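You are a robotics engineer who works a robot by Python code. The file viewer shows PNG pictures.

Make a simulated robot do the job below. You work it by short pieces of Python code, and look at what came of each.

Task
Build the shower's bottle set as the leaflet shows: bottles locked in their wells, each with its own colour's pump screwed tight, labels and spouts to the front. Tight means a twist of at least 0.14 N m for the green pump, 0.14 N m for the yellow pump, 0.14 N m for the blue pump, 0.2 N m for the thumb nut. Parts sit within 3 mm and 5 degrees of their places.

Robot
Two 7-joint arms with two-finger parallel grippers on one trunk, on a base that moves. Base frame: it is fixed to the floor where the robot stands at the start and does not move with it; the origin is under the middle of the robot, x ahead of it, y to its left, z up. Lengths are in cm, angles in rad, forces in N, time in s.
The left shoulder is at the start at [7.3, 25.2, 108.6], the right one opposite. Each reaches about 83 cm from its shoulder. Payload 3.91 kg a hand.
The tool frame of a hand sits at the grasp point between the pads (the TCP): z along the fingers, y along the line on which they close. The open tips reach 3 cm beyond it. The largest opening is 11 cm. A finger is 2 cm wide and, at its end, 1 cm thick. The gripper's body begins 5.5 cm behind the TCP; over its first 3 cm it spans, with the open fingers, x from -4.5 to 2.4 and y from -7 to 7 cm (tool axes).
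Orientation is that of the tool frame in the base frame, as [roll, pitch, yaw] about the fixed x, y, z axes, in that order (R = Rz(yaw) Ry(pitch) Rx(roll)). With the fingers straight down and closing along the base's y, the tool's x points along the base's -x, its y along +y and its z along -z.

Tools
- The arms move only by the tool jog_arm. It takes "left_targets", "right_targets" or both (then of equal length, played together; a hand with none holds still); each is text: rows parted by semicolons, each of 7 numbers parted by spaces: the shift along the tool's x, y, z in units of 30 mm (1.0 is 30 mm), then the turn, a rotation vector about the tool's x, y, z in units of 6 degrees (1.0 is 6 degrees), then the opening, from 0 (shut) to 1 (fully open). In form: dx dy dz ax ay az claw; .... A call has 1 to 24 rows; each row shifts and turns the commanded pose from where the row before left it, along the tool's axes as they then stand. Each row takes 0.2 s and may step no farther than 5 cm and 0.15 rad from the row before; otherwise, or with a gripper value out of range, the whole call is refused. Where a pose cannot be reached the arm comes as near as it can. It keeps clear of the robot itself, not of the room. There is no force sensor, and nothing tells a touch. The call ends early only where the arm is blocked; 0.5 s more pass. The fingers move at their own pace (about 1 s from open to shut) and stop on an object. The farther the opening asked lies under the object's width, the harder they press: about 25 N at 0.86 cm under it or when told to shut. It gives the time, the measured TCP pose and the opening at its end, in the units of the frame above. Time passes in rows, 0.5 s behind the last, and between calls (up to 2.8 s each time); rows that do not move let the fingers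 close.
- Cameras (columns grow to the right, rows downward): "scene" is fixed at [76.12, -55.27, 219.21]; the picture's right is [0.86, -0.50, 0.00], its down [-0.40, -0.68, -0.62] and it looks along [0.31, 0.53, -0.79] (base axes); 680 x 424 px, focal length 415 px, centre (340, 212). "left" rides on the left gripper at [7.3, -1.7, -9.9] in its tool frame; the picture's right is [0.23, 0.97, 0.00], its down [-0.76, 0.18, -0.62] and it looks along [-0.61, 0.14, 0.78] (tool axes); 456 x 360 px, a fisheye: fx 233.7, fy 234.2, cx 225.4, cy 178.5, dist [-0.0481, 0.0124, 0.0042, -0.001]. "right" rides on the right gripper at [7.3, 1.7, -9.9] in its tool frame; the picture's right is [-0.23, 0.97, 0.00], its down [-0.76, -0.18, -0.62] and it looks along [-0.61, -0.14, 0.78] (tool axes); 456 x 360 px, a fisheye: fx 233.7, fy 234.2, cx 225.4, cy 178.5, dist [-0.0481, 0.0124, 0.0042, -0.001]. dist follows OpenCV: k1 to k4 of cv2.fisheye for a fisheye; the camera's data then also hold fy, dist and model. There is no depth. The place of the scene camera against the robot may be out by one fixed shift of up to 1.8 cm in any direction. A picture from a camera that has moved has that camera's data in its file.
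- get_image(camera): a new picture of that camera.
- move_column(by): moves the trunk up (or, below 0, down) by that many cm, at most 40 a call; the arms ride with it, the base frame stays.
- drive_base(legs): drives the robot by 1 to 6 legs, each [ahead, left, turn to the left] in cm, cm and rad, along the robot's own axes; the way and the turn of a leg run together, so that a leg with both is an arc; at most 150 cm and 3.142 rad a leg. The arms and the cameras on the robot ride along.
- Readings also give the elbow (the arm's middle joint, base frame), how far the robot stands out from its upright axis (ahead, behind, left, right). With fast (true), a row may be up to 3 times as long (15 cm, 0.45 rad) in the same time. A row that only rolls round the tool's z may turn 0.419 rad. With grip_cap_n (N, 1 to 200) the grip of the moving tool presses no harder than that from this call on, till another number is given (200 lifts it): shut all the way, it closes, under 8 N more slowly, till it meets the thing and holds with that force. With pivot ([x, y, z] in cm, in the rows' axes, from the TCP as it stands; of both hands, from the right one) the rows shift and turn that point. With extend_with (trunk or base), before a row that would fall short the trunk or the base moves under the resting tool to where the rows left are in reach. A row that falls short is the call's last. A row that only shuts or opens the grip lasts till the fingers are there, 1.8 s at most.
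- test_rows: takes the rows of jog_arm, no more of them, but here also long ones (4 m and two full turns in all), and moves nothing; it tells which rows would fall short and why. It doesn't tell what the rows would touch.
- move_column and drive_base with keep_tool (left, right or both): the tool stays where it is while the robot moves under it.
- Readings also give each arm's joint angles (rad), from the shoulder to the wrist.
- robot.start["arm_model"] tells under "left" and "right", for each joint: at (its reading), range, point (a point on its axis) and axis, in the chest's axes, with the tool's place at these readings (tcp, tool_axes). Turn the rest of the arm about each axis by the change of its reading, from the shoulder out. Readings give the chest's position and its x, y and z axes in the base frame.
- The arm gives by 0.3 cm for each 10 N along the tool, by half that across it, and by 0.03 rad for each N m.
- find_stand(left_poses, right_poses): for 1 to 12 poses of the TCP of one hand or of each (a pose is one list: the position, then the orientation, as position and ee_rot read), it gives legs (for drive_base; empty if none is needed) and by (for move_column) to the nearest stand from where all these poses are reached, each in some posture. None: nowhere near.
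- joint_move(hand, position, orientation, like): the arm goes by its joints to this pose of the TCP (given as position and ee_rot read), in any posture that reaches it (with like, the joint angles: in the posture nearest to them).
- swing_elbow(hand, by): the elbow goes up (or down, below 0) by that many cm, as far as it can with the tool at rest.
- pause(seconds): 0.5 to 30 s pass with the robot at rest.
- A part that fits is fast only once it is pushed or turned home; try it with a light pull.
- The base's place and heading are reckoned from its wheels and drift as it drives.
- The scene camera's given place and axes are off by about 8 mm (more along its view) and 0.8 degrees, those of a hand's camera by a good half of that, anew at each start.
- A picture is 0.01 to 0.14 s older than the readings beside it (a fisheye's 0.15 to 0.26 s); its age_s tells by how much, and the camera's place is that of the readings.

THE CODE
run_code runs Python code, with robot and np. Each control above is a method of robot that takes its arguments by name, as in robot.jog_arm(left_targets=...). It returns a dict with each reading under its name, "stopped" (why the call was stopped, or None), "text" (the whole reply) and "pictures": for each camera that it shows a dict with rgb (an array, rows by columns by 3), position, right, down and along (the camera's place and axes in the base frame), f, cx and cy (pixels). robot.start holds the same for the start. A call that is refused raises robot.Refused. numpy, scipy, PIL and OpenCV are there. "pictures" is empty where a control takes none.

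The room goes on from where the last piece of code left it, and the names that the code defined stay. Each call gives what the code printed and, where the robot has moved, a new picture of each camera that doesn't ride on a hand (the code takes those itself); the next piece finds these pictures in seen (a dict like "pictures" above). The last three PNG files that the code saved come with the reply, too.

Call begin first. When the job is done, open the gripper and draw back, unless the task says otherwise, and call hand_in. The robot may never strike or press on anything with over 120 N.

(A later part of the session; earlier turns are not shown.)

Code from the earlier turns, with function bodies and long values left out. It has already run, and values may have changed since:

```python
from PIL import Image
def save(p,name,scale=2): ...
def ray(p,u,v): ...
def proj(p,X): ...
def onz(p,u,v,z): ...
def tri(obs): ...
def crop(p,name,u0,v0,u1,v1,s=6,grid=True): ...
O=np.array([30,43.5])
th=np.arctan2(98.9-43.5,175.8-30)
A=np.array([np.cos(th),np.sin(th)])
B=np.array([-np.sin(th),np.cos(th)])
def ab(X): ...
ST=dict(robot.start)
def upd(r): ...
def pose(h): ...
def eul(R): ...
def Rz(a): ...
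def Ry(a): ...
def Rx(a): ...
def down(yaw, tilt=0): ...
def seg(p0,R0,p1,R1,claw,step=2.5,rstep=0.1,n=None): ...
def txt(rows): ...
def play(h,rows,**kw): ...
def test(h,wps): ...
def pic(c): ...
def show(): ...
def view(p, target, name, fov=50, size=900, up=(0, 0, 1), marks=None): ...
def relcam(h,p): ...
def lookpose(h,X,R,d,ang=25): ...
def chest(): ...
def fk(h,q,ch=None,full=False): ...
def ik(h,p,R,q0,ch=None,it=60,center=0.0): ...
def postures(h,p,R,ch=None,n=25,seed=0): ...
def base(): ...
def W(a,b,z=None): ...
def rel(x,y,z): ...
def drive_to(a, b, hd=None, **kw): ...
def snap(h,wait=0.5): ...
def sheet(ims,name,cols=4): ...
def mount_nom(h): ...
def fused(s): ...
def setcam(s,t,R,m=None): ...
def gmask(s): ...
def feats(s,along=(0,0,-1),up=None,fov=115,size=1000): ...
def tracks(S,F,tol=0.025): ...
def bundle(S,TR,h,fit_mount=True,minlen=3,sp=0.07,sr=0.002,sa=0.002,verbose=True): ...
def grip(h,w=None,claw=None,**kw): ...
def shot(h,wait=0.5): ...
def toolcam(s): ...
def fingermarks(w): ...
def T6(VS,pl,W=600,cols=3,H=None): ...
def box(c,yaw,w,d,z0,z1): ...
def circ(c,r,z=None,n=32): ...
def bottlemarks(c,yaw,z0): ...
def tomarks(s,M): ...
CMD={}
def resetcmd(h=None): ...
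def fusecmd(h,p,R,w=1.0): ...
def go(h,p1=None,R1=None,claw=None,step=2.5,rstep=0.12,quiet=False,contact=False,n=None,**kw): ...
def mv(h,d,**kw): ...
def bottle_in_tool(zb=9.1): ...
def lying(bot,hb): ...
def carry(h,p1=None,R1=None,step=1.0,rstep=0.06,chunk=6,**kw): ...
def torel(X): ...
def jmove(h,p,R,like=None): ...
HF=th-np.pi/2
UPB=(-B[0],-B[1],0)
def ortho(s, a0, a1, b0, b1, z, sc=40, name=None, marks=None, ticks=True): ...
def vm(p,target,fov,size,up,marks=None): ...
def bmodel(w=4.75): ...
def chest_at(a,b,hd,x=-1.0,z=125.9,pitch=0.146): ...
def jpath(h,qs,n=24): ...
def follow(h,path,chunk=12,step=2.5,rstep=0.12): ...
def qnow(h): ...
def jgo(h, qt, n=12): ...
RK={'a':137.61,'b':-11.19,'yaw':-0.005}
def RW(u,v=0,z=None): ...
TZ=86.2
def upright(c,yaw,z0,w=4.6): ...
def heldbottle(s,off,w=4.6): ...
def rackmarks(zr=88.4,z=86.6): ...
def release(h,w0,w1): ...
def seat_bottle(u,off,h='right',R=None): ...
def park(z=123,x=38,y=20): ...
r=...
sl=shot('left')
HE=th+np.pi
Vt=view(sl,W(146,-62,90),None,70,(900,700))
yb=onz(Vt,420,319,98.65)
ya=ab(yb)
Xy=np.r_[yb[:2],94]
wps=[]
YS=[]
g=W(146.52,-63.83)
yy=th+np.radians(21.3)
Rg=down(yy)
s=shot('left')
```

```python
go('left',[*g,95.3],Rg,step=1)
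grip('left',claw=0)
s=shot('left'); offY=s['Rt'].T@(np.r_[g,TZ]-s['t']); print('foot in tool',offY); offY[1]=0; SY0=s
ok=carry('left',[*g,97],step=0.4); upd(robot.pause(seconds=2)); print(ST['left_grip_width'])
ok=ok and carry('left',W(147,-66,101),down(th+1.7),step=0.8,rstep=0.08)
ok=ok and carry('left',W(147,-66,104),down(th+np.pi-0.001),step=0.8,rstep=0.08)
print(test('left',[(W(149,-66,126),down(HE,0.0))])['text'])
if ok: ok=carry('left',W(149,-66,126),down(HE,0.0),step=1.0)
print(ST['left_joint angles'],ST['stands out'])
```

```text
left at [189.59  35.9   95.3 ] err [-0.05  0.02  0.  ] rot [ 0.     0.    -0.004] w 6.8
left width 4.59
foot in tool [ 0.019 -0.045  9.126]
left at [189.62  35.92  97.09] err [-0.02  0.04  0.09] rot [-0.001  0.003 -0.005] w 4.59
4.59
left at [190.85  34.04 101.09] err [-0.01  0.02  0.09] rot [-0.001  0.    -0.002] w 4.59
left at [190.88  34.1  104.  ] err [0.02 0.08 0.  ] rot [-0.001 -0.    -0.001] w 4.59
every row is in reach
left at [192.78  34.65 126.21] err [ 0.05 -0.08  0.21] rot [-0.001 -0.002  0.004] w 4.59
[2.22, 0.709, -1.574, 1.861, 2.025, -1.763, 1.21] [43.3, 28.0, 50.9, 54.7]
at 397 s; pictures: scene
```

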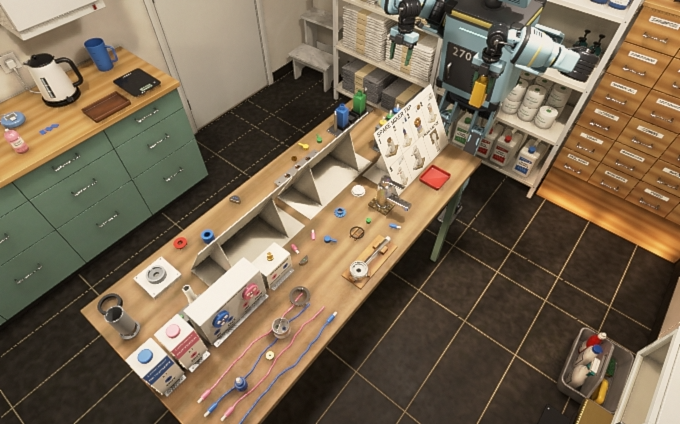

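```python
r=drive_to(183,-4,-np.pi); resetcmd(); print(ST['left_grip_width'],ab(pose('left')[0]))
go('left',W(146,-28,125),step=1.2)
Xc=RW(0,0,88); wps=[]
for yaw,tilt,d in [(1.57,-0.25,34),(2.6,-0.3,34),(0.6,-0.25,34)]:
    R=down(HE+yaw,tilt); p=lookpose('right',Xc,R,d); wps.append((p,R)); print(ab(p))
print(test('right',wps)['text'])
```

```text
base [182.81   -3.213] hd -3.143 [43.3, 28.0, 50.9, 54.7]
4.59 [144.29 -21.   126.12]
left at [176.54  69.16 125.01] err [ 0.11 -0.02  0.01] rot [0.002 0.001 0.   ] w 4.59
[138.286  -9.531 109.932]
[137.477 -10.323 109.987]
[139.36  -10.809 109.932]
every row is in reach
at 404 s; pictures: scene
```

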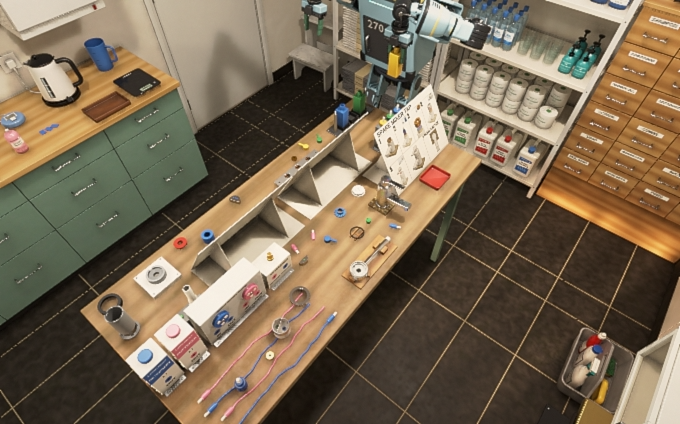

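```python
go('left',W(147,-35,126),step=1.2)
CR3=[]
for p,R in wps:
    go('right',p,R,rstep=0.14,quiet=True); CR3.append(shot('right'))
sheet([ortho(s,122,152,-18,-5,88.4,40,marks=rackmarks()[1:4]) for s in CR3],'a.png',1)
```

```text
left at [179.71  63.14 126.06] err [-0.14  0.14  0.06] rot [-0.002  0.001 -0.   ] w 4.59
at 416 s; pictures: scene, a.png
```

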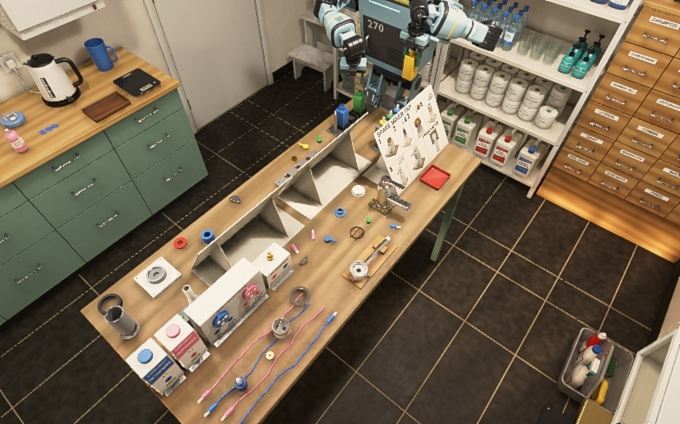

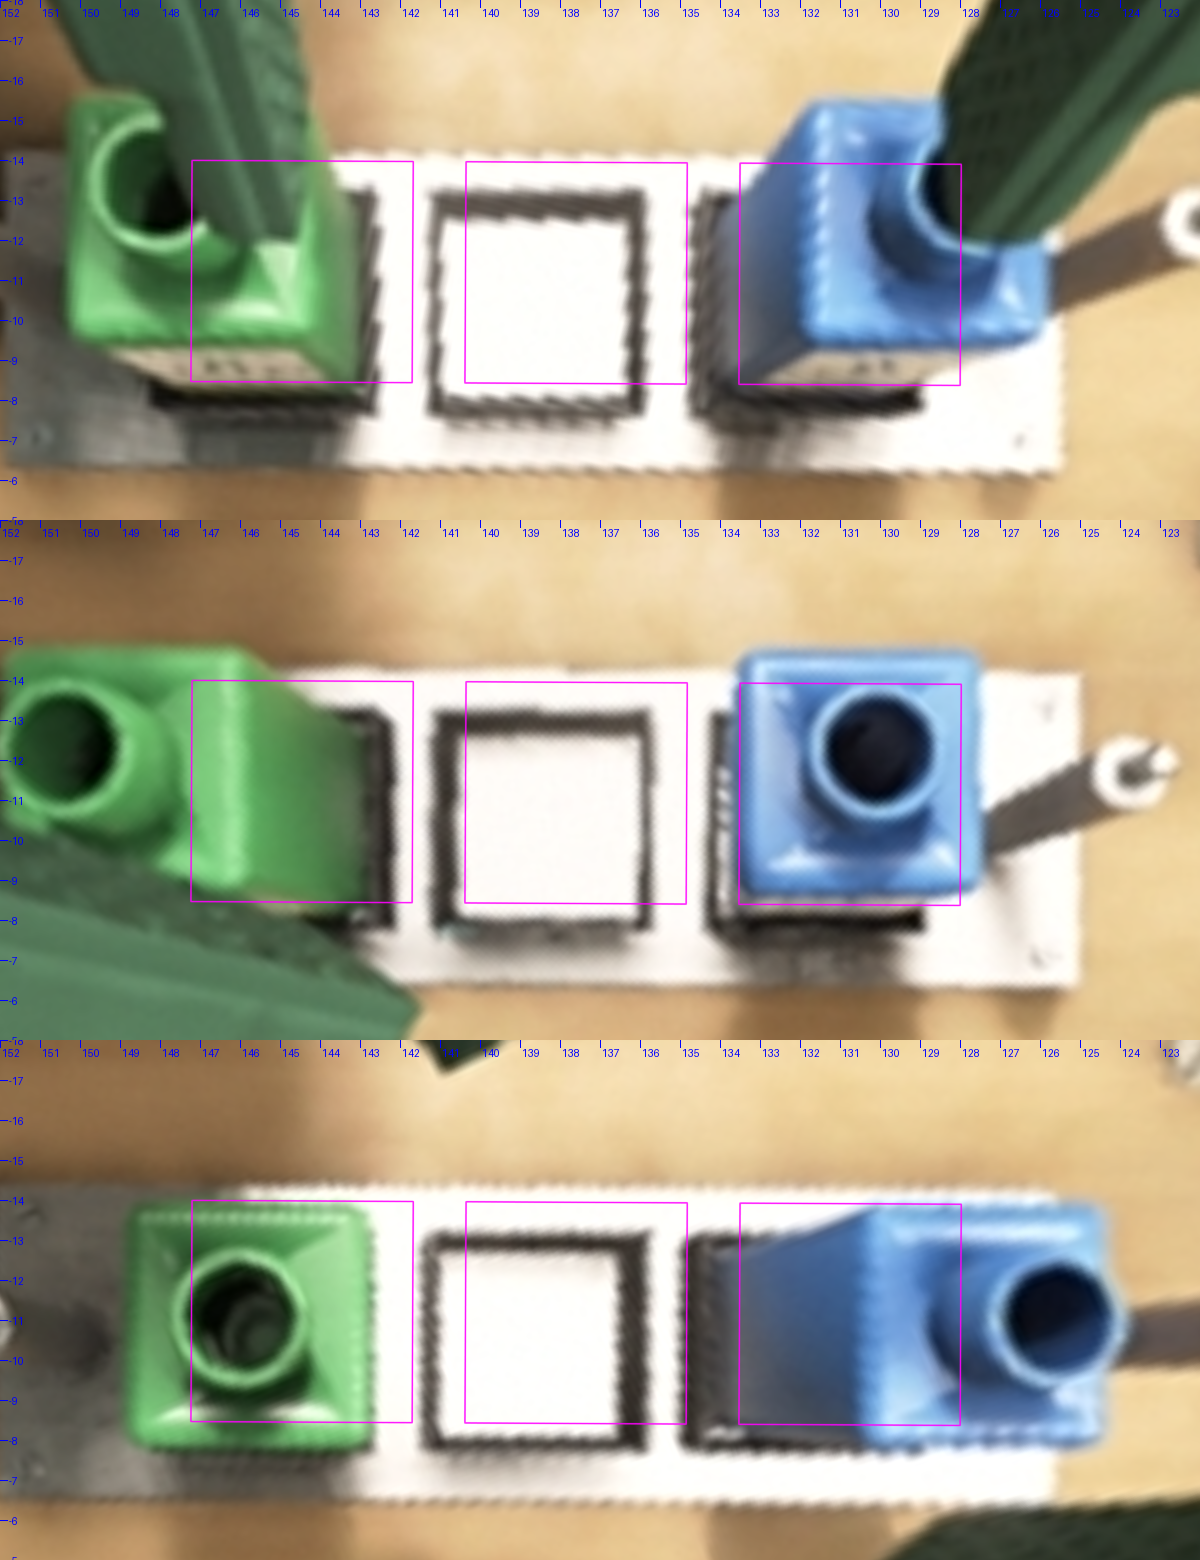

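```python
RK.update(a=138.49,b=-10.48,yaw=-0.006)
Rr=down(HF,np.radians(15)); pr=lookpose('right',RW(0,0,89),Rr,34,ang=36); print(ab(pr))
print(test('right',[(pr+[0,0,9],Rr),(pr,Rr)])['text'])
go('right',pr+[0,0,9],Rr,claw=1); go('right',pr,Rr)
Ry_=down(th+np.pi+RK['yaw'])
print(test('left',[(W(142,-20,120),Ry_),(RW(0,0,111),Ry_),(RW(0,0,95.7),Ry_)])['text'])
ok=carry('left',W(142,-20,120),Ry_,step=1.2)
ok=ok and carry('left',RW(0,0,102)-Ry_@offY,Ry_,step=1.2)
ok=ok and carry('left',RW(0,0,88.9)-Ry_@offY,Ry_,step=0.8)
sl=shot('left'); sr=shot('right'); print(ab(sl['t']+sl['Rt']@offY))
M=heldbottle(sl,offY)[:1]+rackmarks()[1:4]
X=RW(0,0,89)
sheet([vm(sr,X,22,700,(0,0,1),M),vm(sl,X,34,700,(0,0,1),M)],'a.png',2)
```

```text
[139.164   6.265 102.671]
every row is in reach
right at [157.89  98.97 111.76] err [0.03 0.18 0.09] rot [-0.002 -0.     0.003] w 10.96
right at [157.84  98.74 102.78] err [-0.02 -0.05  0.11] rot [-0.003  0.002  0.   ] w 10.96
every row is in reach
left at [169.73  75.28 119.84] err [-0.11  0.04 -0.16] rot [0.002 0.005 0.001] w 4.59
left at [163.2   82.74 111.11] err [ 0.04 -0.15 -0.02] rot [0.001 0.002 0.001] w 4.59
left at [163.3   82.73  98.15] err [ 0.14 -0.16  0.12] rot [0.001 0.002 0.001] w 4.59
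[138.598 -10.59   88.881]
at 433 s; pictures: scene, a.png
```

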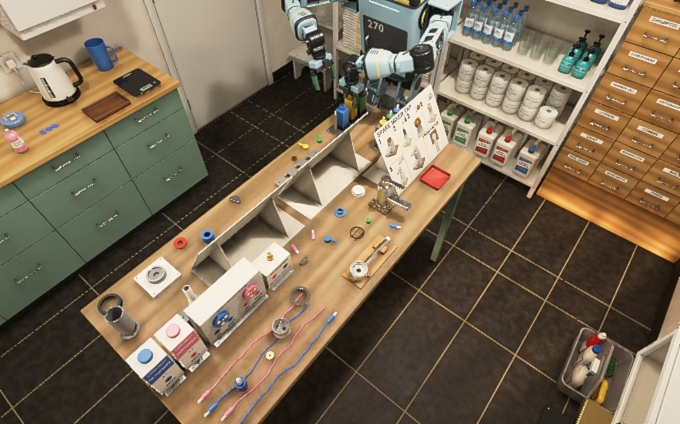

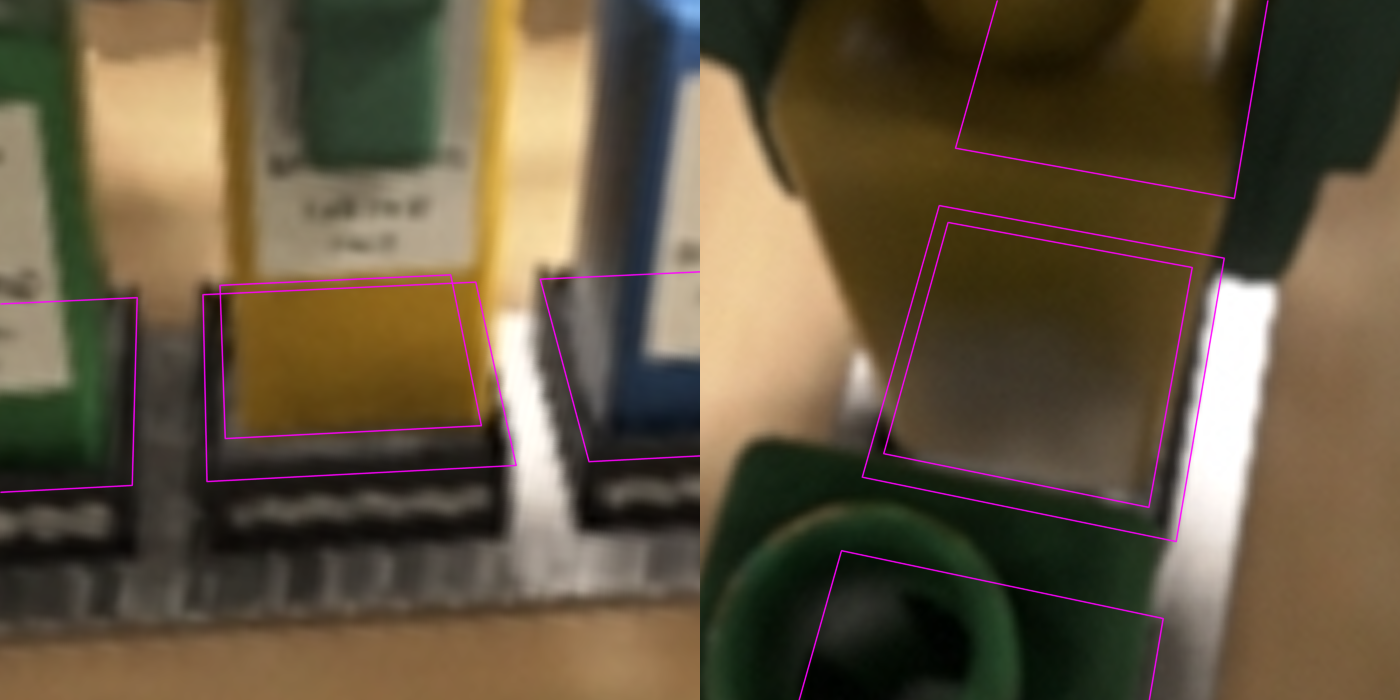

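```python
corr=np.r_[0.13*A-0.07*B,0]
offY2=offY-Ry_.T@corr
go('left',RW(0,0,88.8)-Ry_@offY2,Ry_,contact=True)
zf=seat_bottle(0,offY2,'left',Ry_)
if zf<87.1:
    mv('left',[0,0,0.2],contact=True,quiet=True); release('left',4.6,6.8); mv('left',[0,0,14],step=1.5)
    Rr=down(HF,np.radians(30)); pr=lookpose('right',RW(0,0,91),Rr,27,ang=30); print(ab(pr))
    go('right',pr,Rr)
    sr=shot('right'); view(sr,RW(0,0,91),'a.png',70,(1200,900))
```

```text
left at [163.26  82.7   97.96] err [-0.05 -0.17  0.03] rot [0.001 0.002 0.001] w 4.59
left at [163.3   82.81  97.29] err [-0.01 -0.06 -0.04] rot [0.002 0.001 0.001] w 4.59
left at [163.4   82.98  96.58] err [ 0.09  0.11 -0.05] rot [0.002 0.001 0.001] w 4.59
left at [163.31  82.95  96.  ] err [ 0.    0.08 -0.13] rot [0.001 0.001 0.001] w 4.59
left at [163.26  82.74  96.  ] err [-0.05 -0.13  0.27] rot [-0.001 -0.     0.001] w 4.59
foot [138.486 -10.509  86.872]
left at [163.32  82.68 110.03] err [ 0.01 -0.19  0.1 ] rot [ 0.001 -0.002 -0.   ] w 6.8
[138.675   1.574  99.543]
right at [159.01  94.1   99.61] err [-0.06 -0.13  0.07] rot [ 0.002  0.006 -0.002] w 10.96
at 443 s; pictures: scene, a.png
```

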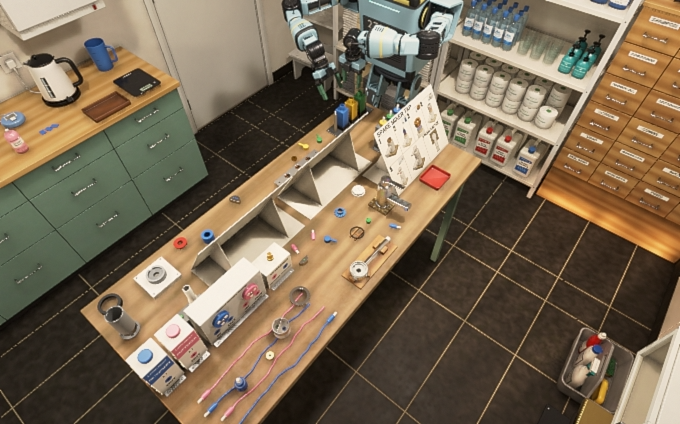

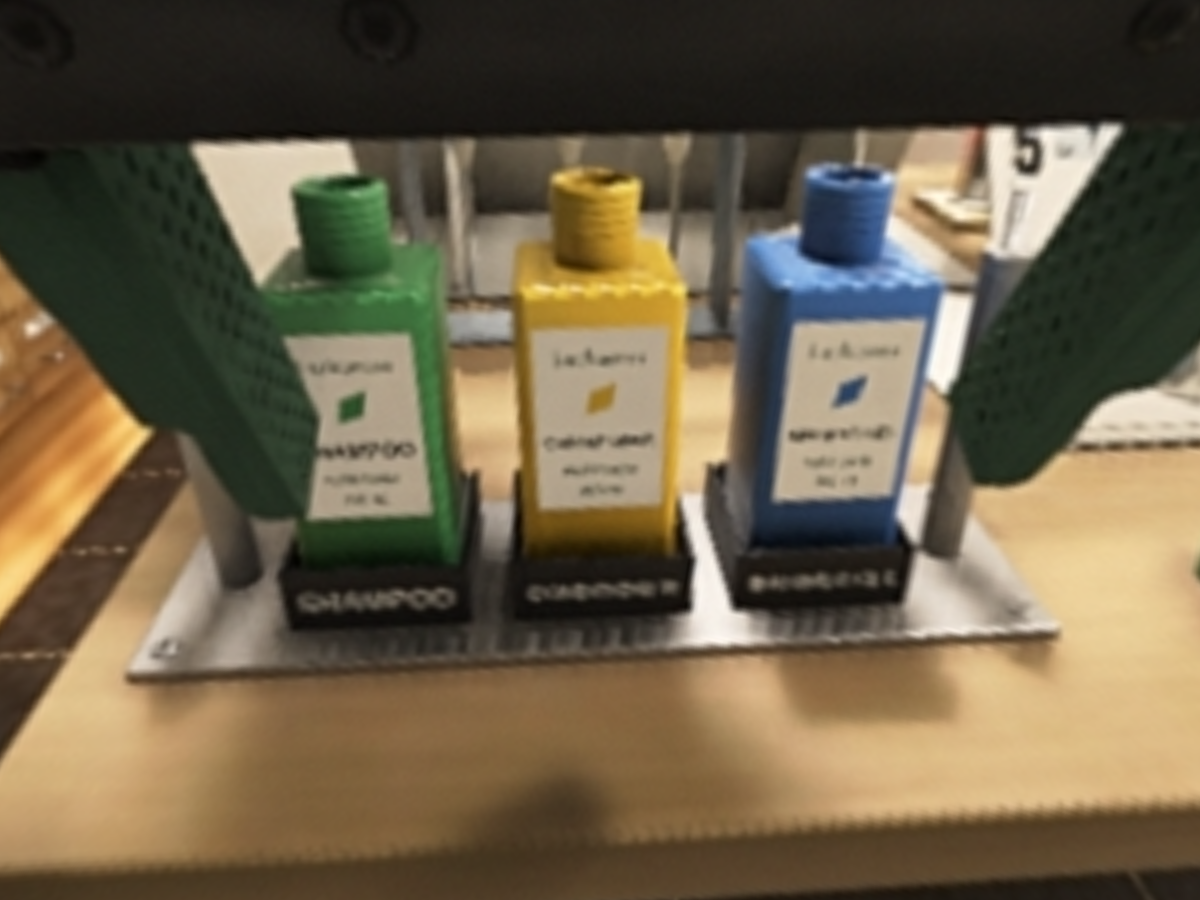

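```python
go('right',W(140,8,112),down(HF,0.2))
park()
r=drive_to(188,-70,-np.pi); resetcmd()
go('left',rel(42,26,126),down(base()[2]+0.6,0.75))
sA=shot('left'); VA=view(sA,W(100,-150,75),'a.png',100,(1200,900))
```

```text
right at [158.15 100.63 111.97] err [ 0.12 -0.08 -0.03] rot [-0.001 -0.001  0.003] w 10.96
left at [173.59  73.26 123.04] err [ 0.03 -0.03  0.04] rot [ 0.001 -0.001  0.   ] w 6.8
right at [159.26 110.96 122.88] err [-0.15  0.26 -0.12] rot [-0.006  0.001 -0.003] w 10.96
[41.6, 28.0, 54.1, 54.8] [2.187, 0.831, -1.581, 2.054, 1.857, -1.663, 1.237] [2.283, 0.841, -1.698, 2.061, 1.887, -1.597, 1.211] [ 23.24   48.131 136.09 ] [ 22.121 -47.657 137.73 ]
base [187.974 -70.591] hd -3.157 [41.6, 28.0, 54.1, 54.7]
left at [200.16   5.54 126.11] err [0.   0.01 0.11] rot [-0.003  0.004 -0.001] w 6.8
at 459 s; pictures: scene, a.png
```

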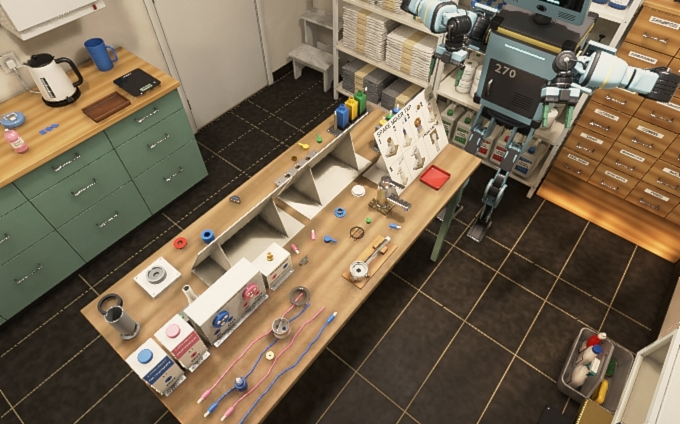

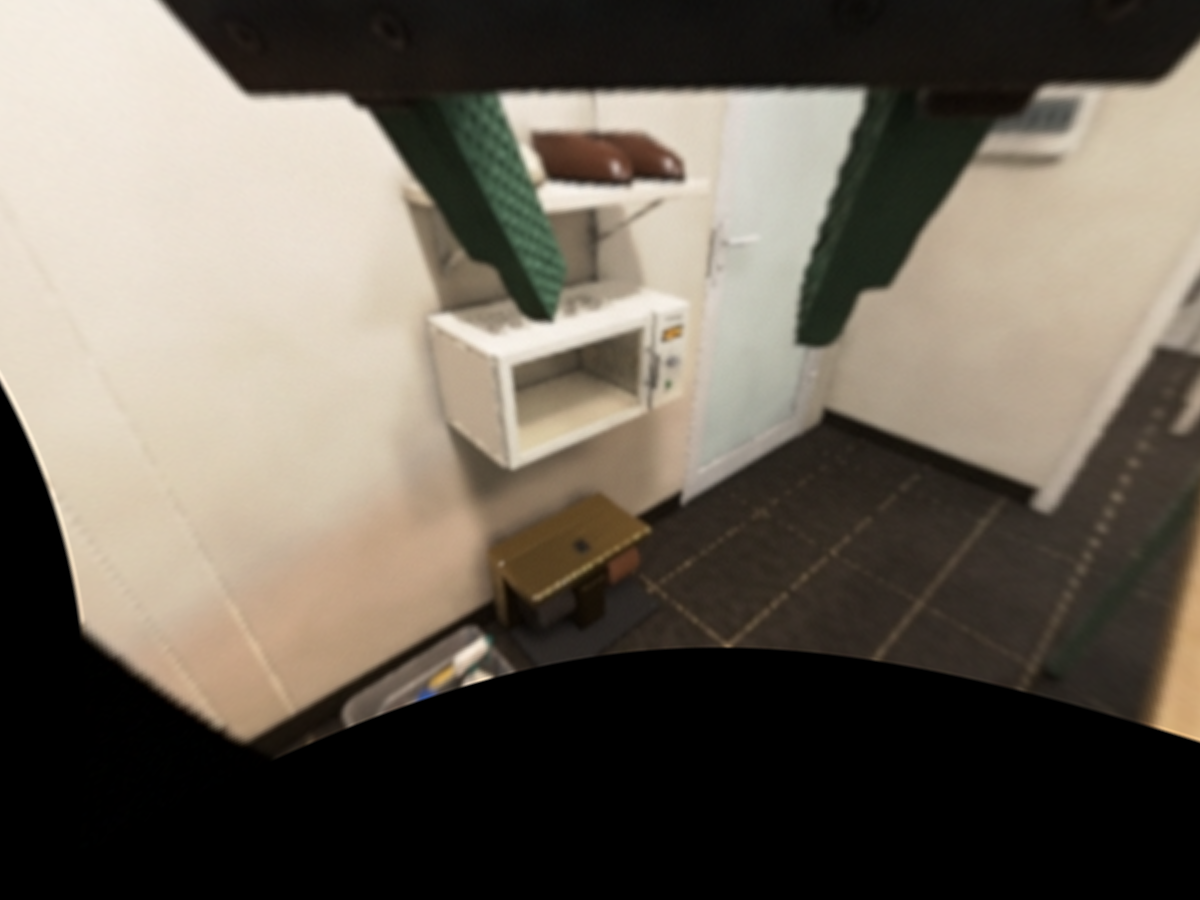

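```python
for uv in [(685,505),(825,420),(1040,512),(280,755),(490,622),(660,607)]: print(uv,ab(onz(VA,*uv,0)).round(1))
SA=pic('scene')
print('cab top front left',[ (ab(x[0]).round(1),x[1]) for x in [tri([(VA,500,360),(SA,638,351)])]])
def onb(p,u,v,b):
    o,d=ray(p,u,v); t=(b-ab(o)[1])/(d[:2]@B); return ab(o+t*d).round(1)
wb=-182
for uv in [(430,320),(447,420),(405,190),(598,280),(598,210)]: print('on wall',uv,onb(VA,*uv,wb))
for b_ in (-150,-155,-160,-165): print(b_,onb(VA,500,360,b_),onb(VA,512,468,b_),onb(VA,708,183,b_))
```

```text
(685, 505) [  23.9 -184.6   -0. ]
(825, 420) [ -84.7 -182.6    0. ]
(1040, 512) [-78.2 -89.    0. ]
(280, 755) [ 171.3 -186.3    0. ]
(490, 622) [ 112.7 -186.7    0. ]
(660, 607) [  69.2 -156.2    0. ]
cab top front left [(array([ 109.5, -157.7,   89.7]), [array([31.7, 22.2]), array([23.4, -5.7])])]
on wall (430, 320) [ 116.  -182.    96.5]
on wall (447, 420) [ 116.3 -182.    74.3]
on wall (405, 190) [ 116.1 -182.   119.1]
on wall (598, 280) [  72.5 -182.    97. ]
on wall (598, 210) [  72.5 -182.   112.4]
-150 [ 119.7 -150.    99.1] [ 119.7 -150.    79.7] [  74.8 -150.   119.9]
-155 [ 116.9 -155.    96.8] [ 116.9 -155.    75.9] [  68.4 -155.   119.2]
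-160 [ 114.  -160.    94.4] [ 114.1 -160.    72. ] [  62.  -160.   118.6]
-165 [ 111.2 -165.    92.1] [ 111.3 -165.    68.1] [  55.5 -165.   117.9]
at 459 s; pictures: none, as the robot has not moved
```

```python
park()
r=drive_to(188,-113,-np.pi)
if not r['stopped']: r=drive_to(167,-113,np.pi/2)
if not r['stopped']: r=drive_to(160,-110,np.pi/2)
if not r['stopped']: r=drive_to(57,-110,np.pi/2)
resetcmd()
```

```text
left at [201.89  12.8  122.96] err [ 0.02  0.25 -0.04] rot [ 0.002  0.005 -0.001] w 6.8
right at [188.31  50.2  123.07] err [0.07 0.04 0.07] rot [-0.004  0.002  0.001] w 10.96
[41.5, 28.0, 54.4, 54.4] [2.189, 0.841, -1.58, 2.063, 1.855, -1.663, 1.236] [2.286, 0.829, -1.693, 2.061, 1.894, -1.597, 1.222] [ 23.29   48.018 136.15 ] [ 22.205 -47.92  138.09 ]
base [ 188.119 -113.03 ] hd -3.154 [41.4, 28.0, 54.5, 54.4]
base [ 167.063 -113.095] hd 1.611 [41.5, 28.0, 54.4, 54.5]
base [ 160.393 -109.844] hd 1.570 [41.4, 28.0, 54.4, 54.5]
base [  57.745 -109.801] hd 1.541 [41.5, 28.0, 54.4, 54.4]
at 483 s; pictures: scene
```

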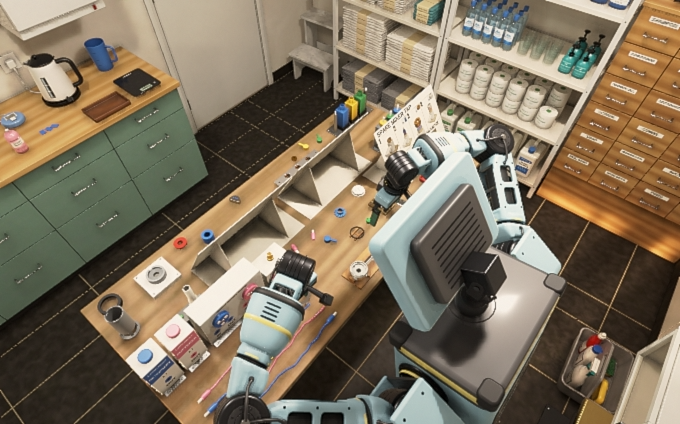

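```python
r=drive_to(57,-103,np.pi/2); resetcmd()
HR=th+np.pi/2
def survey(h,X,specs,ang=25):
    out=[]; wps=[(lookpose(h,X,down(y,t),d,ang),down(y,t)) for y,t,d in specs]
    print([ab(p).round(1).tolist() for p,R in wps]); t=test(h,wps)['text']
    if 'every row' not in t: print(t); return out
    for p,R in wps:
        r=go(h,p,R,rstep=0.14,quiet=True); out.append(shot(h))
        if r['stopped']: break
    return out
SP=survey('right',W(76,-48,87),[(HR,0.1,31),(HR+1.5,-0.15,30)])
NS=survey('left',W(29.5,-64,87),[(HR,-0.1,31),(HR+1.3,-0.15,30)])
sheet([ortho(s,69,85,-56,-40,87.5,28) for s in SP]+[ortho(s,22,38,-72,-56,87.5,28) for s in NS],'a.png',4)
```

```text
base [  56.943 -103.013] hd 1.577 [41.5, 28.0, 54.4, 54.4]
[[75.5, -55.6, 104.5], [78.7, -48.6, 104.8]]
[[30.0, -67.9, 105.6], [32.2, -64.3, 104.8]]
at 496 s; pictures: scene, a.png
```

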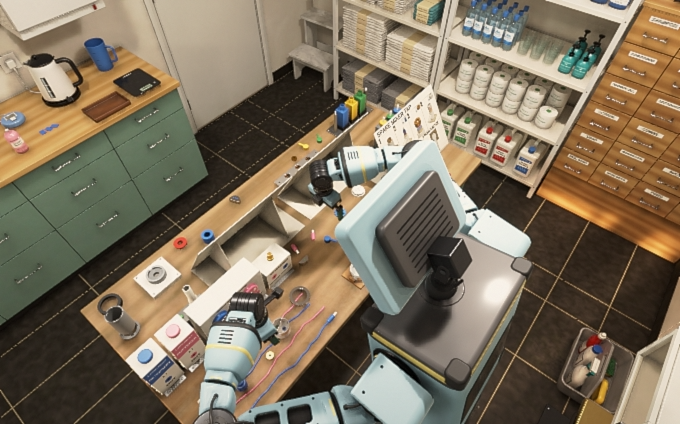

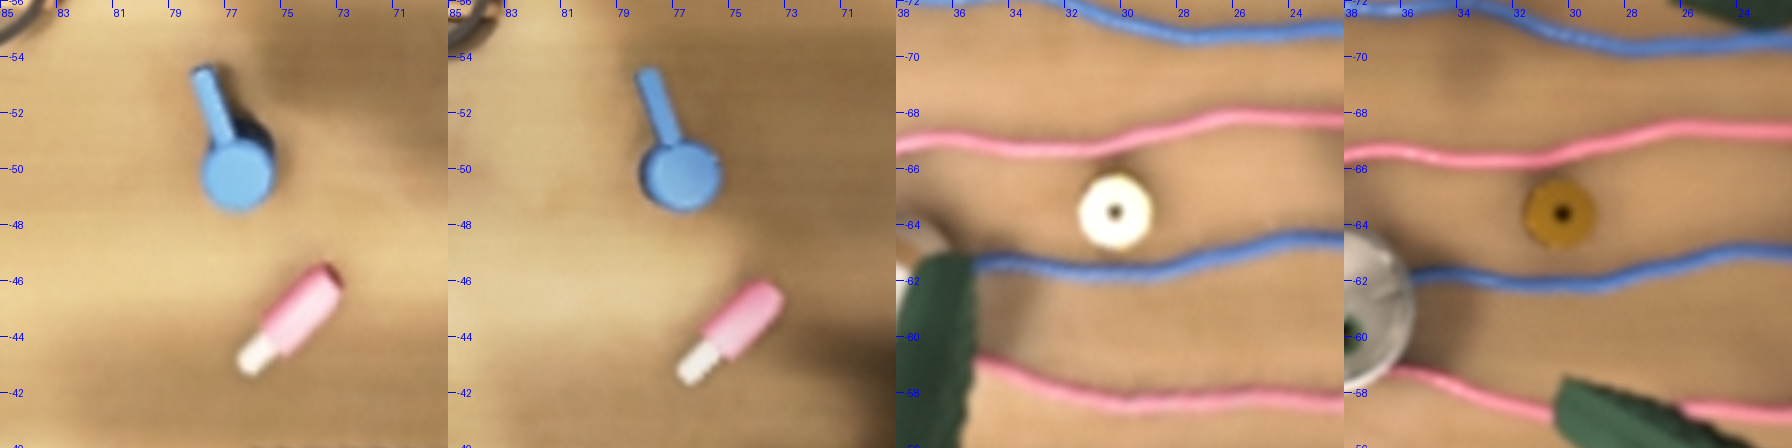

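```python
def touch(h,z0,z1,dz=0.15,thr=0.28):
    out=[]; p=CMD[h][0].copy()
    for z in np.arange(z0,z1-1e-6,-dz):
        p[2]=z; go(h,p,contact=True,quiet=True,step=0.5); zm=pose(h)[0][2]; out.append((z,zm))
        if len(out)>1 and zm-z>thr and out[-2][1]-out[-2][0]>thr-0.15: break
    print(np.array(out).round(2).tolist()); return np.array(out)
gN=W(30.2,-64.45); Rn=down(HR)
go('left',[*gN,100],Rn,claw=4.4/11,rstep=0.14)
go('left',[*gN,92],Rn,step=1.5)
s=shot('left'); fusecmd('left',s['t'],s['Rt'])
nutM=lambda c,z0,r=1.25,hh=1.25:[circ(c,r,z0),circ(c,r,z0+hh),np.array([c[0],c[1],z0+hh])]
im1=vm(s,[*gN,87],45,600,-s['Rt'][:,0],nutM(gN,86.25))
go('left',[*gN,89.9],Rn,step=0.7)
o=touch('left',89.6,88.6)
s=shot('left')
sheet([im1,vm(s,[*gN,87],45,600,-s['Rt'][:,0],nutM(gN,86.25))],'a.png',2)
```

```text
left at [ 81.11  -6.16 100.08] err [-0.01 -0.14  0.08] rot [-0.003 -0.005 -0.005] w 4.41
left at [81.13 -6.1  91.85] err [ 0.01 -0.08 -0.15] rot [-0.004 -0.003 -0.004] w 4.41
left at [81.04 -6.07 89.91] err [-0.08 -0.05  0.01] rot [-0.001  0.002  0.002] w 4.41
[[89.6, 89.61], [89.45, 89.42], [89.3, 89.34], [89.15, 89.06], [89.0, 88.99], [88.85, 88.99], [88.7, 88.98]]
at 505 s; pictures: scene, a.png
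```

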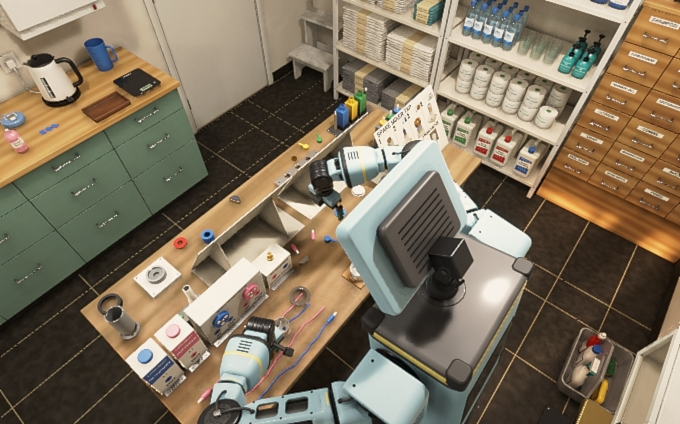

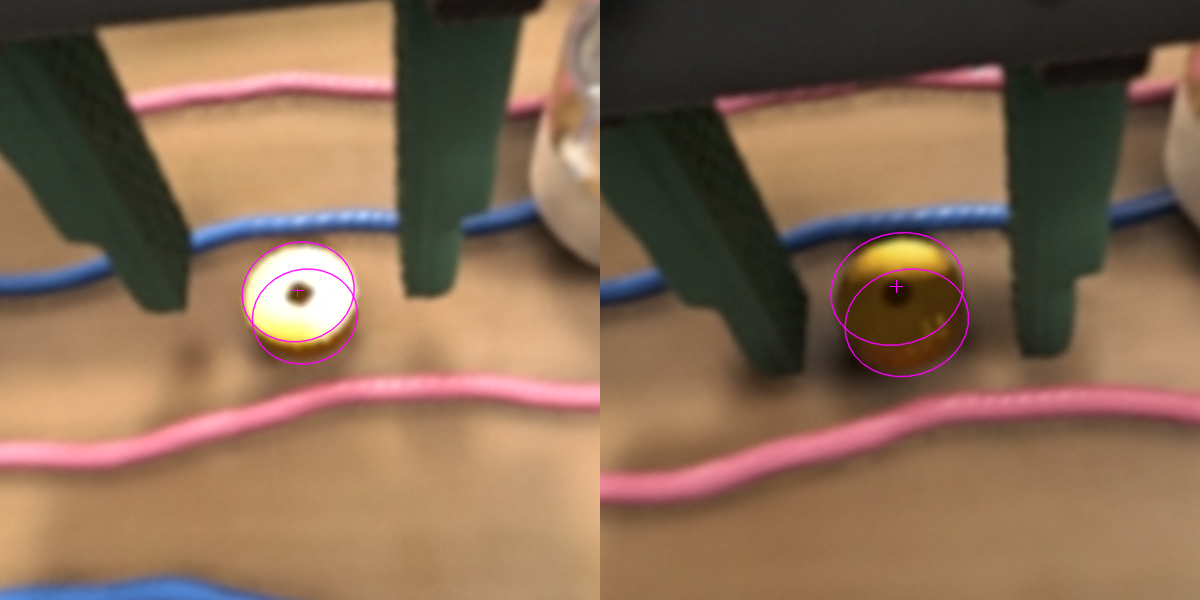

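```python
go('left',[*gN,89.25],Rn,step=0.5,contact=True)
grip('left',claw=0); sN0=shot('left')
carry('left',[*gN,92],step=0.6); sN1=shot('left')
carry('left',[*gN,104],step=1.2)
gS=W(76.5,-49.75); Rs=down(HR+0.326)
print(test('right',[([*gS,100],Rs),([*gS,89.3],Rs)])['text'])
go('right',[*gS,100],Rs,claw=4.6/11,rstep=0.14)
go('right',[*gS,92],Rs,step=1.5)
s=shot('right'); fusecmd('right',s['t'],s['Rt'])
def spoutM(c,yaw,z0,hh=1.4):
    u=np.array([np.cos(yaw),np.sin(yaw),0]); top=np.array([c[0],c[1],z0+hh])
    return [circ(c,1.3,z0),circ(c,1.3,z0+hh),np.array([top,top+4.1*u])]
sheet([vm(toolcam(sN0),[0,0,2.5],35,600,(-1,0,0)),vm(toolcam(sN1),[0,0,2.5],35,600,(-1,0,0)),vm(s,[*gS,87],45,600,-s['Rt'][:,0],spoutM(gS,HR+0.326+np.pi,86.15))],'a.png',3)
```

```text
left at [81.16 -6.06 89.21] err [ 0.04 -0.04 -0.04] rot [0.    0.002 0.001] w 4.4
left width 2.35
left at [81.01 -5.98 92.11] err [-0.11  0.04  0.11] rot [0.    0.002 0.001] w 2.35
left at [ 81.15  -5.89 104.09] err [0.03 0.13 0.09] rot [0.001 0.002 0.001] w 2.35
every row is in reach
right at [119.23  24.34 100.01] err [0.05 0.17 0.01] rot [ 0.001  0.007 -0.006] w 4.67
right at [119.25  24.27  91.99] err [ 0.07  0.1  -0.01] rot [ 0.001  0.007 -0.004] w 4.67
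at 516 s; pictures: scene, a.png
```

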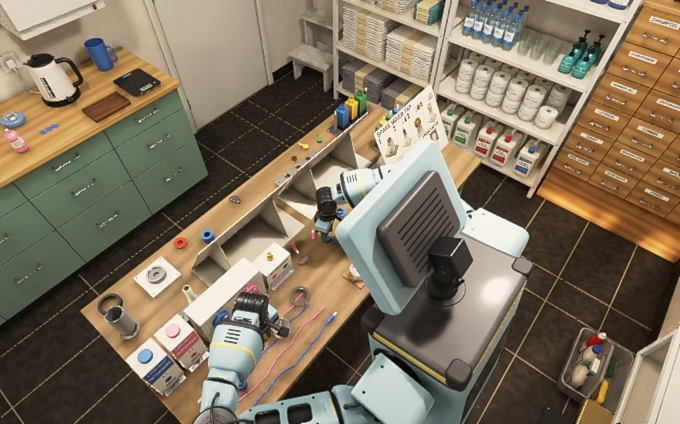

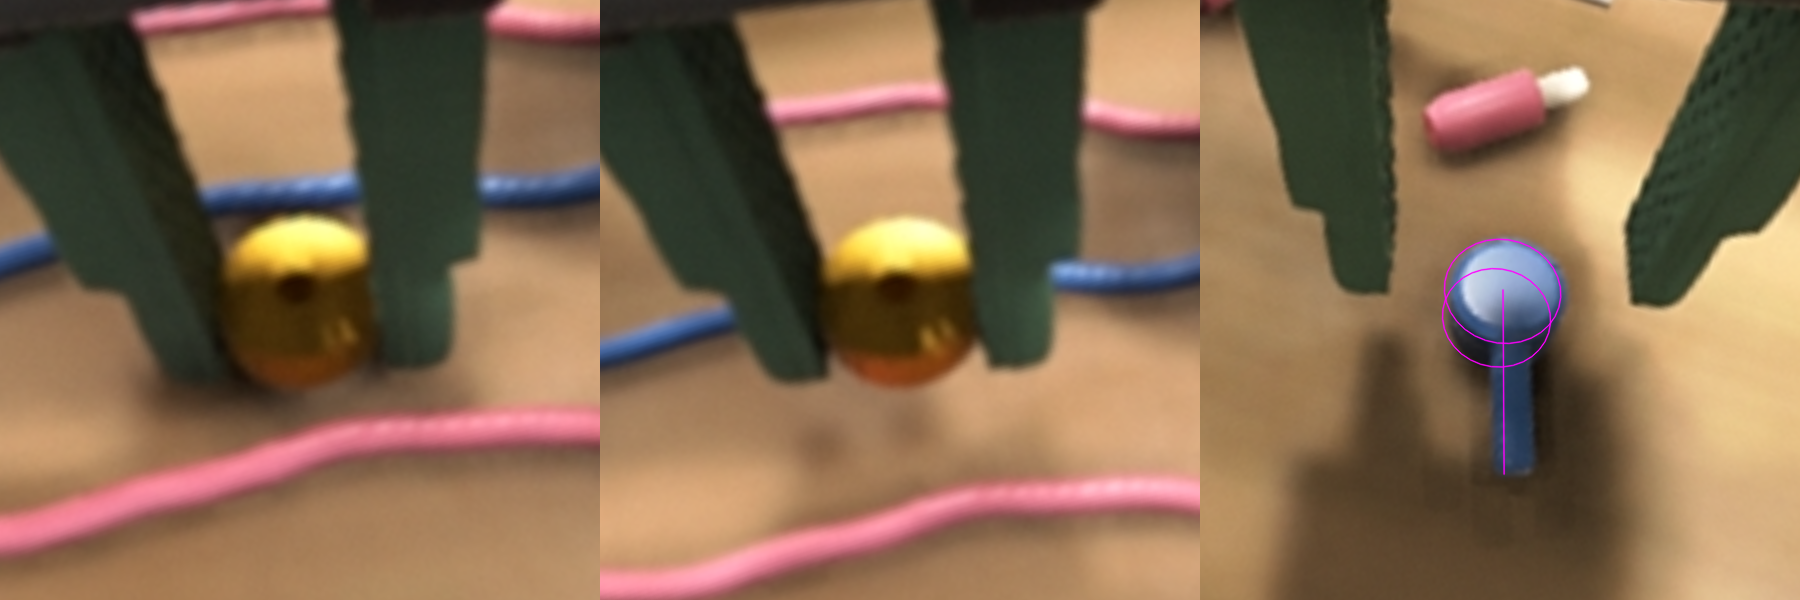

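```python
gS=gS-0.08*Rs[:2,1]
go('right',[*gS,89.9],Rs,step=0.7)
o=touch('right',89.45,88.6)
go('right',[*gS,89.25],Rs,step=0.5,contact=True)
grip('right',claw=0); sS0=shot('right')
carry('right',[*gS,92],step=0.6); sS1=shot('right')
carry('right',[*gS,104],step=1.2)
sheet([vm(toolcam(sS0),[0,0,2.5],45,600,(-1,0,0)),vm(toolcam(sS1),[0,0,2.5],45,600,(-1,0,0))],'a.png',2)
```

```text
right at [119.16  24.06  89.83] err [-0.08 -0.16 -0.07] rot [-0.005 -0.003  0.007] w 4.67
[[89.45, 89.44], [89.3, 89.33], [89.15, 89.37], [89.0, 89.12], [88.85, 89.11], [88.7, 89.1]]
right at [119.31  24.15  89.2 ] err [ 0.07 -0.07 -0.05] rot [-0.001 -0.003  0.007] w 4.63
right width 2.48
right at [119.19  24.27  92.04] err [-0.05  0.05  0.04] rot [-0.001 -0.     0.005] w 2.48
right at [119.31  24.19 103.8 ] err [ 0.07 -0.03 -0.2 ] rot [-0.001 -0.     0.003] w 2.48
at 527 s; pictures: scene, a.png
```

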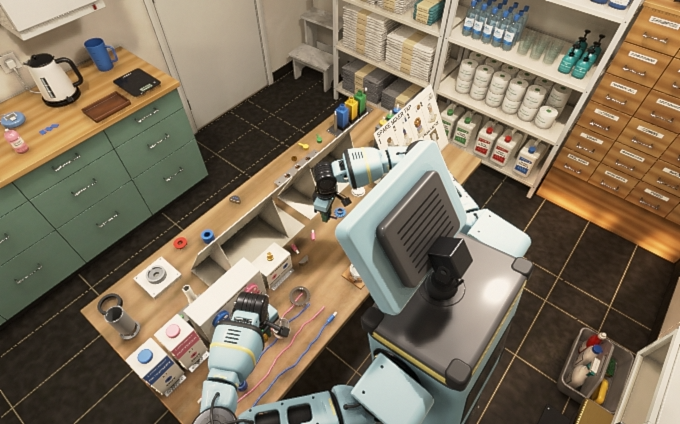

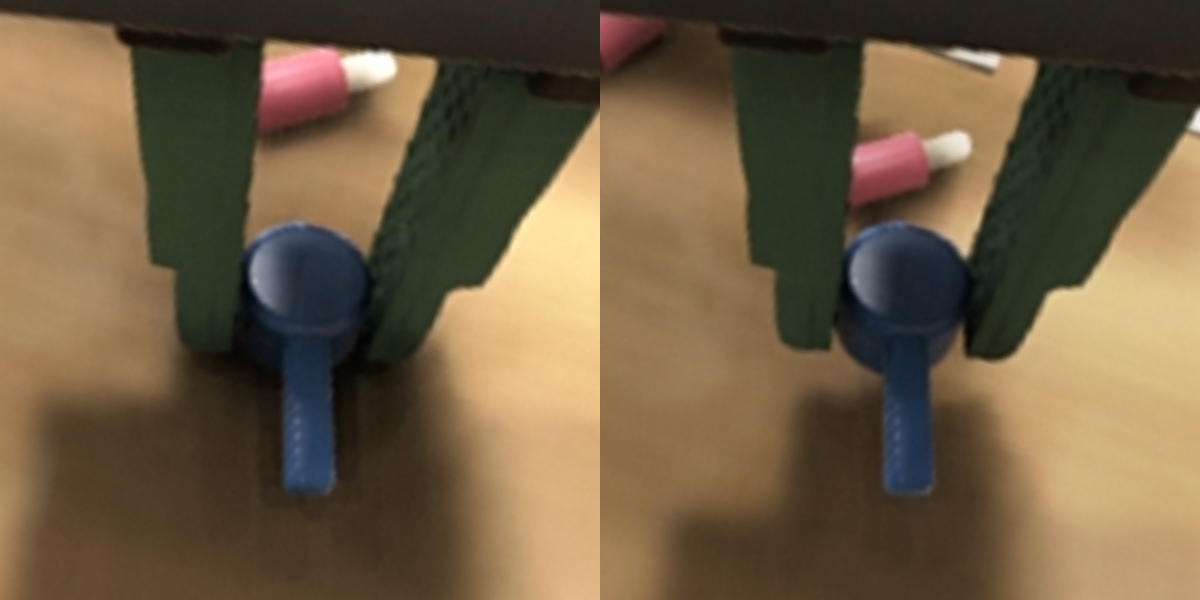

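```python
hd=base()[2]
for h,sg in (('left',1),('right',-1)):
    p=CMD[h][0].copy(); p[2]=112; carry(h,p,step=1.5)
    carry(h,rel(38,sg*20,123),down(hd,0.15),step=1.5,rstep=0.1)
print(ST['stands out'])
def route(legs):
    w=(ST['left_grip_width'],ST['right_grip_width'])
    for l in legs:
        r=drive_to(*l); w2=(ST['left_grip_width'],ST['right_grip_width'])
        if r['stopped'] or max(abs(w[0]-w2[0]),abs(w[1]-w2[1]))>0.25: print('!! halt',w2); break
    resetcmd(); print(w2)
route([(57,-110,np.pi/2),(167,-113,np.pi),(188,-113,np.pi),(189,-40,np.pi),(190,40,np.pi),(158,40,-np.pi/2)])
```

```text
left at [ 81.14  -5.86 112.02] err [0.01 0.13 0.02] rot [ 0.001  0.    -0.001] w 2.35
left at [ 87.48  -4.34 122.83] err [ 0.02  0.02 -0.17] rot [-0.002 -0.005 -0.003] w 2.35
right at [119.2   24.18 112.16] err [-0.06 -0.03  0.16] rot [-0.001 -0.001  0.003] w 2.48
right at [124.89   9.94 123.01] err [ 0.12 -0.14  0.01] rot [0.002 0.    0.003] w 2.48
[41.5, 28.0, 54.2, 54.6]
base [  56.531 -110.067] hd 1.563 [41.4, 28.0, 54.3, 54.6]
base [ 167.368 -113.221] hd -3.209 [41.5, 28.0, 54.3, 54.5]
base [ 187.227 -112.958] hd -3.146 [41.5, 28.0, 54.2, 54.6]
base [190.167 -39.031] hd -3.169 [41.5, 28.0, 54.3, 54.5]
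base [190.064  40.908] hd -3.153 [41.5, 28.0, 54.3, 54.5]
base [157.543  39.978] hd -1.598 [41.5, 28.0, 54.3, 54.5]
(2.35, 2.48)
at 576 s; pictures: scene
```

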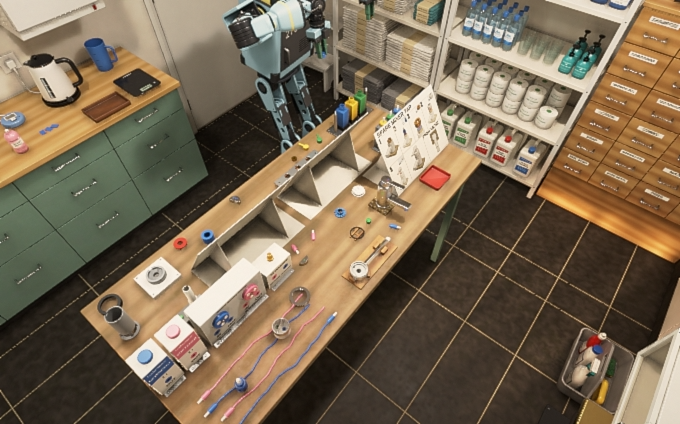

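```python
route([(131,34,-np.pi/2)])
sr=shot('right'); sl=shot('left')
sheet([ortho(sr,80,128,-22,4,86.5,25),ortho(sl,112,160,-22,4,86.8,25,marks=rackmarks()[:1])],'a.png',1)
```

```text
base [131.154  33.788] hd -1.580 [41.5, 28.0, 54.2, 54.6]
(2.35, 2.48)
at 580 s; pictures: scene, a.png
```

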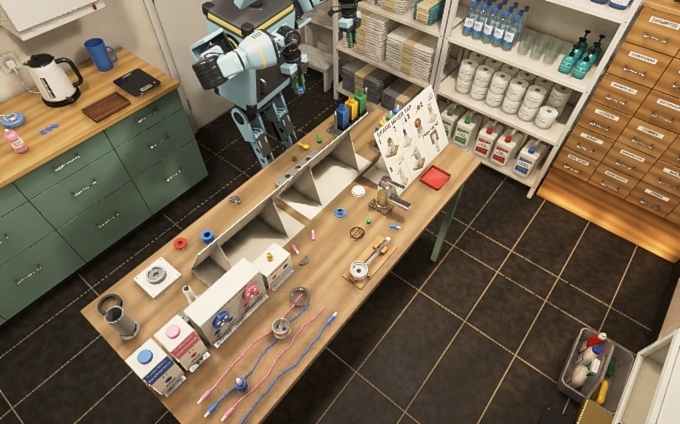

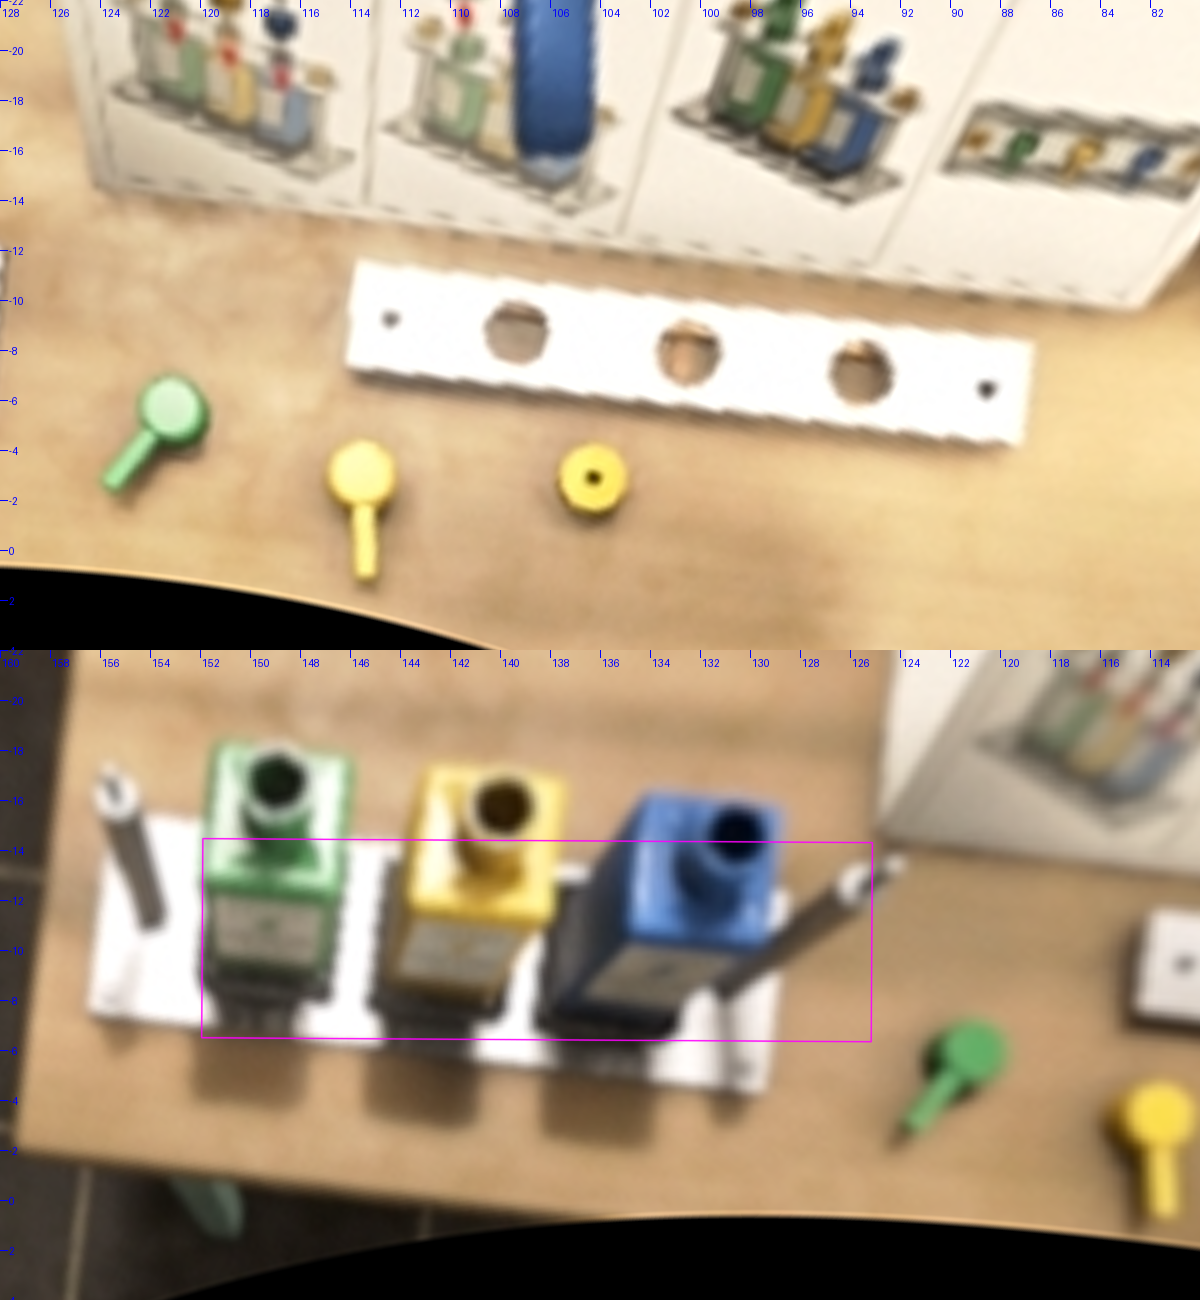

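```python
def reframe(a,b,yaw):
    # the rack was found at (a,b,yaw) in the present frame: shift the frame so that it reads (137.6,-11.2,0)
    global O,th,A,B,HF,UPB
    c=W(a,b); th=th+yaw; A=np.array([np.cos(th),np.sin(th)]); B=np.array([-np.sin(th),np.cos(th)])
    O=c-137.6*A+11.2*B; HF=th-np.pi/2; UPB=(-B[0],-B[1],0); RK.update(a=137.6,b=-11.2,yaw=0.0)
    print('base',ab(base()[:2]),'hd %.3f'%((base()[2]-th+np.pi)%(2*np.pi)-np.pi))
reframe(142.5,-9.88,-0.110)
route([(128,32,-np.pi/2)])
sr=shot('right'); sl=shot('left')
sheet([ortho(sr,76,124,-22,4,86.5,25),ortho(sl,112,160,-22,4,86.8,25,marks=rackmarks()[:1])],'a.png',1)
```

```text
base [121.526  30.949] hd -1.470
base [128.207  31.979] hd -1.567 [41.5, 28.0, 54.3, 54.5]
(2.35, 2.48)
at 583 s; pictures: scene, a.png
```

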